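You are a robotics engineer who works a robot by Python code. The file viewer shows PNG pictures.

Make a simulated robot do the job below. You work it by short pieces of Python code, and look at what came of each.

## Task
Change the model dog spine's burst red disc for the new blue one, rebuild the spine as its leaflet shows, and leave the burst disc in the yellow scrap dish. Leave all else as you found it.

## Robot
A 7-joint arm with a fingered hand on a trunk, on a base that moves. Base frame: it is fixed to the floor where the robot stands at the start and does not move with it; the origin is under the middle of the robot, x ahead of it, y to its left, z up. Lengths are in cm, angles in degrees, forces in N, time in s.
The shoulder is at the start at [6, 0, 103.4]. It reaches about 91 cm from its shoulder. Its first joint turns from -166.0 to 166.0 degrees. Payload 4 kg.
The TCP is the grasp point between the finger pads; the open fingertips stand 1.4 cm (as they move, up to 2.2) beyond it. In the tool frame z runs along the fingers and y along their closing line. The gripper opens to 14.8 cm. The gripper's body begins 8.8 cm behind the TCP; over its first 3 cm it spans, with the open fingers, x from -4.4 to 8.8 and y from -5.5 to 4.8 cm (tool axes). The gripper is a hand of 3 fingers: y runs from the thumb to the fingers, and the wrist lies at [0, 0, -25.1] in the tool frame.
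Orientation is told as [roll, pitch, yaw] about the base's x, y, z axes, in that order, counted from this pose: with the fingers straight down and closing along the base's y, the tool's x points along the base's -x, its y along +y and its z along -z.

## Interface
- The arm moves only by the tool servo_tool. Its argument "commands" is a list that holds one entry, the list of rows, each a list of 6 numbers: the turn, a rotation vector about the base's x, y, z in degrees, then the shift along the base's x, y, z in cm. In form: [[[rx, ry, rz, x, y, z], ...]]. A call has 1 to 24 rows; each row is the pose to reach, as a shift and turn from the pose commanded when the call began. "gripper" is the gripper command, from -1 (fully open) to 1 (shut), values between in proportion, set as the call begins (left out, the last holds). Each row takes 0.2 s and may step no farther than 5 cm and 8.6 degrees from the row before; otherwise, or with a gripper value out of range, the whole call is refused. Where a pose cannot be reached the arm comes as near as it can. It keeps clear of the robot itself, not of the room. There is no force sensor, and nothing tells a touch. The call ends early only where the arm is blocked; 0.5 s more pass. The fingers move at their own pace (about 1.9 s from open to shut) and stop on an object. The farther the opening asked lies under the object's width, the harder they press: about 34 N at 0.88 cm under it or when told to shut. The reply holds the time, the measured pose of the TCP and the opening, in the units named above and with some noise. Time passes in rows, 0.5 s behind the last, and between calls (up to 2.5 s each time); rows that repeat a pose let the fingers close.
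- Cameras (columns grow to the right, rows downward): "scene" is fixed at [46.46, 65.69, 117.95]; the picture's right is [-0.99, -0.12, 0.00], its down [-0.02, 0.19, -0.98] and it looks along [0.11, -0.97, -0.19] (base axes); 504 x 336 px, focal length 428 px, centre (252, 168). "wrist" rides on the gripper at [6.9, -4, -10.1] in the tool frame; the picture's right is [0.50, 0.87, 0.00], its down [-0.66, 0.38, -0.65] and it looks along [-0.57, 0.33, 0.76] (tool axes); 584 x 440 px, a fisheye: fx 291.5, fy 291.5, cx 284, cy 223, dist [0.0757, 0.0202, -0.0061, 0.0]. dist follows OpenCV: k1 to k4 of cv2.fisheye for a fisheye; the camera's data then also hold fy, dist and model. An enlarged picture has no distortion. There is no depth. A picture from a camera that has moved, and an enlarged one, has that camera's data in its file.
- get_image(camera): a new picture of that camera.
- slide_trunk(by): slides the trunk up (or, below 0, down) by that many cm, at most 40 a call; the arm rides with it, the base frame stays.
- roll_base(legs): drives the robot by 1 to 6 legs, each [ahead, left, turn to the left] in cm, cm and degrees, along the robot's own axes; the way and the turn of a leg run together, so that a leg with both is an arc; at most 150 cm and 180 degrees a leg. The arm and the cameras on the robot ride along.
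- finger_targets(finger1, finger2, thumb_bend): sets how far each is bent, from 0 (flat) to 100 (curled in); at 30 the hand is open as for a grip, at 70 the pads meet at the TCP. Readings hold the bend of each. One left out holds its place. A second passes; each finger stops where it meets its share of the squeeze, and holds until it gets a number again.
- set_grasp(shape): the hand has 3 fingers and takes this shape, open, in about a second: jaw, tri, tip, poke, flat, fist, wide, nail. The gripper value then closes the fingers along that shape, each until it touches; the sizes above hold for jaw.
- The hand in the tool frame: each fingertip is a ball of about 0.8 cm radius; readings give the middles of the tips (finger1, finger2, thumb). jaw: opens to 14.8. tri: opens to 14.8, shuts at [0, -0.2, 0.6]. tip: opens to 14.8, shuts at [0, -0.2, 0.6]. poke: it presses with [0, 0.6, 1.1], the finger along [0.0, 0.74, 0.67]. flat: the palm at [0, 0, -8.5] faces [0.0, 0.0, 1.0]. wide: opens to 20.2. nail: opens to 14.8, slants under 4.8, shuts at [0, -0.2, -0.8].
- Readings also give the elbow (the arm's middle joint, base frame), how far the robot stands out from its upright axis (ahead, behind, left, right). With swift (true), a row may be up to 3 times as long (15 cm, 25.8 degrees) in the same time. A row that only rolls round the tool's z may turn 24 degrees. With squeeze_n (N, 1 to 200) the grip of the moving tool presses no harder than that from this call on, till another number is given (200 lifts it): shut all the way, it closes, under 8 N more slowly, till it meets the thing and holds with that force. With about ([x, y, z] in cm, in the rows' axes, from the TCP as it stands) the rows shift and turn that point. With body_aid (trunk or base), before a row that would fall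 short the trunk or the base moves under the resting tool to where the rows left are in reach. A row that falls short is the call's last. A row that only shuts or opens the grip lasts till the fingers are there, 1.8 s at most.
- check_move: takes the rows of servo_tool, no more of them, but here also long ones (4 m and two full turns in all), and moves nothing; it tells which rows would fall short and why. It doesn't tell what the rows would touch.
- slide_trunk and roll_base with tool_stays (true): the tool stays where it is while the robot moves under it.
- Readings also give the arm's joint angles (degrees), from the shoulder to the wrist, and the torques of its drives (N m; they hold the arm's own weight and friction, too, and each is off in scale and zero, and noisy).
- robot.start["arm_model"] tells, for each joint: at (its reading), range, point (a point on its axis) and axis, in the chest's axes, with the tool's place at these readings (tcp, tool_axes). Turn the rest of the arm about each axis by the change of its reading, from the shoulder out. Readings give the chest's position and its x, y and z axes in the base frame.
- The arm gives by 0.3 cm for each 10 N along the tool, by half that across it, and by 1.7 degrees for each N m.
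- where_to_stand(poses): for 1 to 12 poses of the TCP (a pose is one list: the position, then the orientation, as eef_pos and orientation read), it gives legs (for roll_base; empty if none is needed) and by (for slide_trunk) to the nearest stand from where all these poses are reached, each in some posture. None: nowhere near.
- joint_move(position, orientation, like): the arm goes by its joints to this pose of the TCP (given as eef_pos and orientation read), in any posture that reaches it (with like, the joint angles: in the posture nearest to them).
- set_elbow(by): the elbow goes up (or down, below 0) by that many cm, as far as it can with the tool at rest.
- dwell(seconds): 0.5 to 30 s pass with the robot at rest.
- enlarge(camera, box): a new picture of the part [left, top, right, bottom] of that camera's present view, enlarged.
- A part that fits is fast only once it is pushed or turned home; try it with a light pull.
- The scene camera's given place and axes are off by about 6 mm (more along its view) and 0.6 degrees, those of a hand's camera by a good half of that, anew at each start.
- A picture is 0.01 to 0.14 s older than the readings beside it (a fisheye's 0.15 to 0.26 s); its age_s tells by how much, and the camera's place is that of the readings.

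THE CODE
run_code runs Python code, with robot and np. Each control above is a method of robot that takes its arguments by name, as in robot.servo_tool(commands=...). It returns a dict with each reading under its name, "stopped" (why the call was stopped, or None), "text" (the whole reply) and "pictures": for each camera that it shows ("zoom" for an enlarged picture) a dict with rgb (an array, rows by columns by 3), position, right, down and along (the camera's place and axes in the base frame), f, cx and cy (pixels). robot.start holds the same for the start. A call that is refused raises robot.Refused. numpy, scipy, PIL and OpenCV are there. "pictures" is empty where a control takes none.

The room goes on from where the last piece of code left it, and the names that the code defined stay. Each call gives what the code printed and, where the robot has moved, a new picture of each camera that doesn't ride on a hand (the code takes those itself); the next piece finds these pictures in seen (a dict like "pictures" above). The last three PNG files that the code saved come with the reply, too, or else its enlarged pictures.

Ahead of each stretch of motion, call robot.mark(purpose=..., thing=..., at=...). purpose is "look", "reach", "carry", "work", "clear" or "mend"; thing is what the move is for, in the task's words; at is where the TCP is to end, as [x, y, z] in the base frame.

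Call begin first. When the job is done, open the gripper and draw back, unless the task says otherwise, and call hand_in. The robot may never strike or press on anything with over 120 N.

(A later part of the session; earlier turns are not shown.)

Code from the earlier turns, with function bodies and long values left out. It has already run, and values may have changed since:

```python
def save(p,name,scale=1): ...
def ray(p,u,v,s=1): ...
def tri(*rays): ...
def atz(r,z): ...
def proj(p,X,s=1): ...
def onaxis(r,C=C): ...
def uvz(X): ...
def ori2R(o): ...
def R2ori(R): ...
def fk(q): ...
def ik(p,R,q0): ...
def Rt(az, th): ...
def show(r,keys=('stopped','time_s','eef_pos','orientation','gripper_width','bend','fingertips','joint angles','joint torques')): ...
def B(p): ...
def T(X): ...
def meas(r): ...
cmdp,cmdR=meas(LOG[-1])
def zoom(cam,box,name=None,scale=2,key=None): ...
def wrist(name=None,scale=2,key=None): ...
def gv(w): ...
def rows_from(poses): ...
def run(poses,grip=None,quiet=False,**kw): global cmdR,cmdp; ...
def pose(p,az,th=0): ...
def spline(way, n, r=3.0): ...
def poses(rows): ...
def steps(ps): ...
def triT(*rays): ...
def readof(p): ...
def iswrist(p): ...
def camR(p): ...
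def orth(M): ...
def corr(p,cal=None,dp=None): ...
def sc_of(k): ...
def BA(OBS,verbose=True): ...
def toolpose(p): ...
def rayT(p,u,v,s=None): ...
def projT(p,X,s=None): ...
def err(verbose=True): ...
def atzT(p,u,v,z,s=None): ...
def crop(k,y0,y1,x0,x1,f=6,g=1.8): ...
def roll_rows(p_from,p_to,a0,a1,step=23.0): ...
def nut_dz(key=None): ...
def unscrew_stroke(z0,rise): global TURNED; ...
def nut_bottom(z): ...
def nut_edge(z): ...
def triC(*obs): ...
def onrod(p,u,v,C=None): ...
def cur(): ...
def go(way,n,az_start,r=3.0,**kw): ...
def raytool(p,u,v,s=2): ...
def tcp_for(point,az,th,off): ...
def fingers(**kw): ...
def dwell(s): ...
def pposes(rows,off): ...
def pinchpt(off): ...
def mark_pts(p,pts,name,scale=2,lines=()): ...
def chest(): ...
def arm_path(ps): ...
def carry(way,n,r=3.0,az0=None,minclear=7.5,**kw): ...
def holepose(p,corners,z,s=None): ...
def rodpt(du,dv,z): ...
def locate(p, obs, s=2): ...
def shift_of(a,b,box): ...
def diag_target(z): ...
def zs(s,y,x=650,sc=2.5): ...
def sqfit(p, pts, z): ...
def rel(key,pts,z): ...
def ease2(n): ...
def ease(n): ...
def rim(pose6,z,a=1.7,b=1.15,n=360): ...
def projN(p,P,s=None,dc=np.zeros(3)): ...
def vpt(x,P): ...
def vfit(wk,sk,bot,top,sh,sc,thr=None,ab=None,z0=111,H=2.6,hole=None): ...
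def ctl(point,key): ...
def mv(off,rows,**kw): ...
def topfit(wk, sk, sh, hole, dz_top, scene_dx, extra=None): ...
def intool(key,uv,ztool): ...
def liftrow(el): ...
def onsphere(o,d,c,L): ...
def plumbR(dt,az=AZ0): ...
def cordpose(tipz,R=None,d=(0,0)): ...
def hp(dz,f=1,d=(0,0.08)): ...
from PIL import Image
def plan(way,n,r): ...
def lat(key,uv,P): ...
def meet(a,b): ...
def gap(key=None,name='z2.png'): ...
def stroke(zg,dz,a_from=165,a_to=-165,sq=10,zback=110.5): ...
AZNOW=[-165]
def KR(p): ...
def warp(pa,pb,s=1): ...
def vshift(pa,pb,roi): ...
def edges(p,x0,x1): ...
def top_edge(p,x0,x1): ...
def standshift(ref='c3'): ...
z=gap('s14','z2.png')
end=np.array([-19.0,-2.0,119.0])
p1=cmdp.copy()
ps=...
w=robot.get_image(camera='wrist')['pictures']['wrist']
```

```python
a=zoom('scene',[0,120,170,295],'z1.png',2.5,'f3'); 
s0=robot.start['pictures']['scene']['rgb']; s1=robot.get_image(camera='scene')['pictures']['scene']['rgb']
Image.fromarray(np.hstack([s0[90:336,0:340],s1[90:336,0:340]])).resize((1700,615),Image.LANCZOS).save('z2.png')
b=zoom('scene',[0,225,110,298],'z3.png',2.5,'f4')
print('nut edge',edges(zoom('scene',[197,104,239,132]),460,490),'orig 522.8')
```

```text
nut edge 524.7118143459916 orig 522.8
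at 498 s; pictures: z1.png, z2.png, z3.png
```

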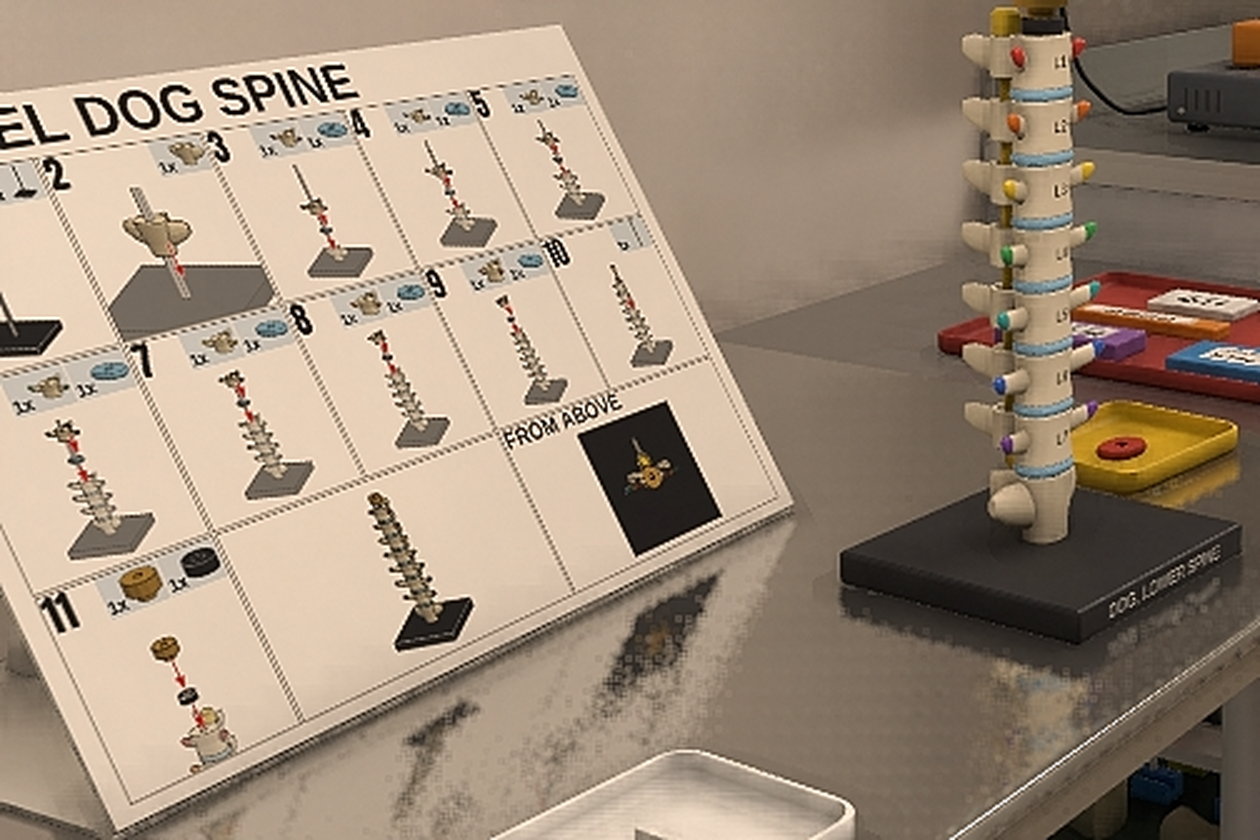

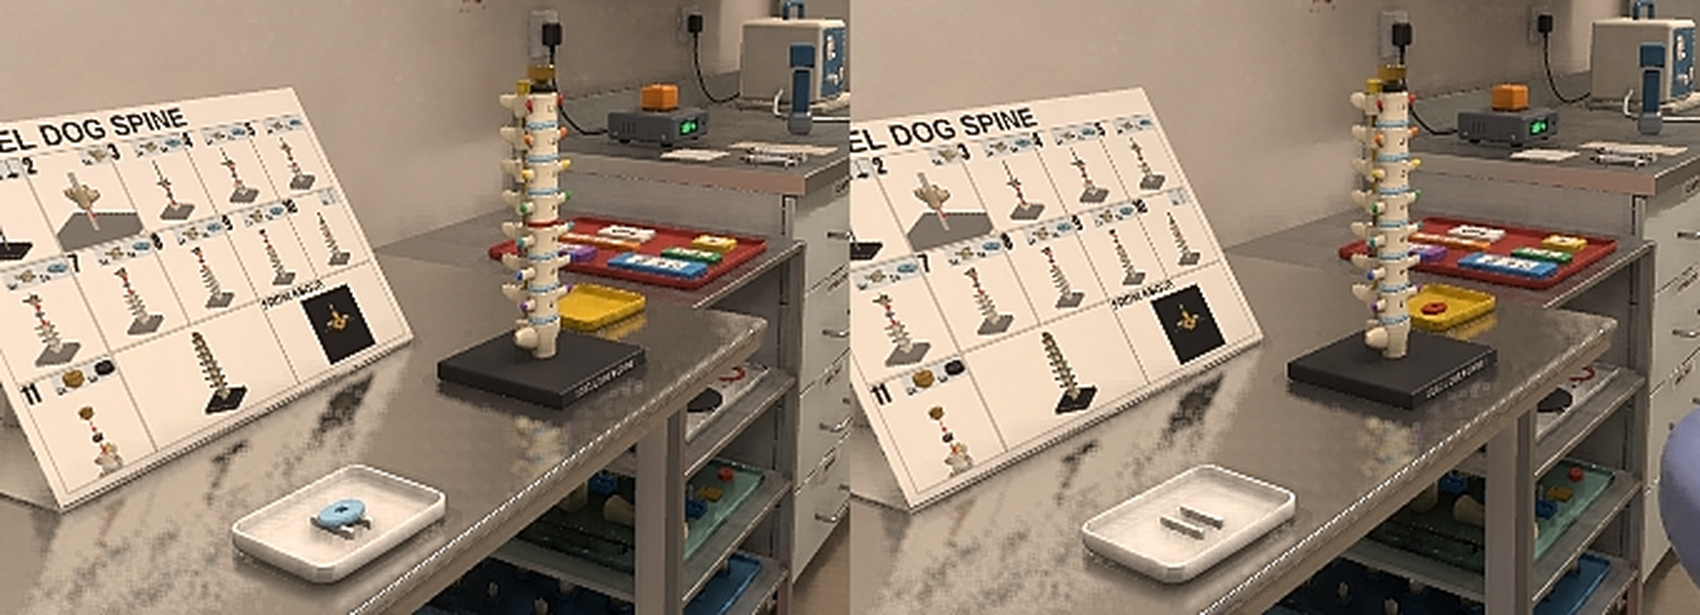

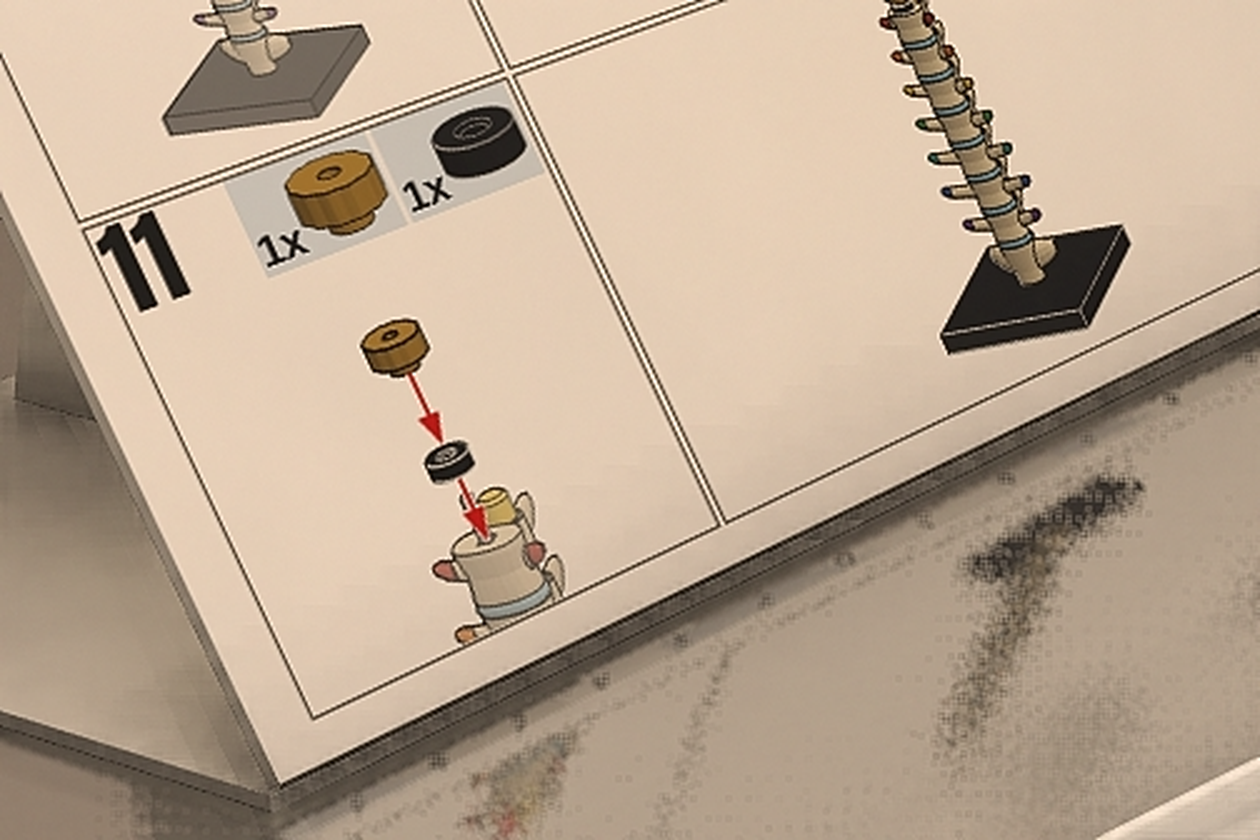

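Request:
hand_in()

```text
Handed in.
```

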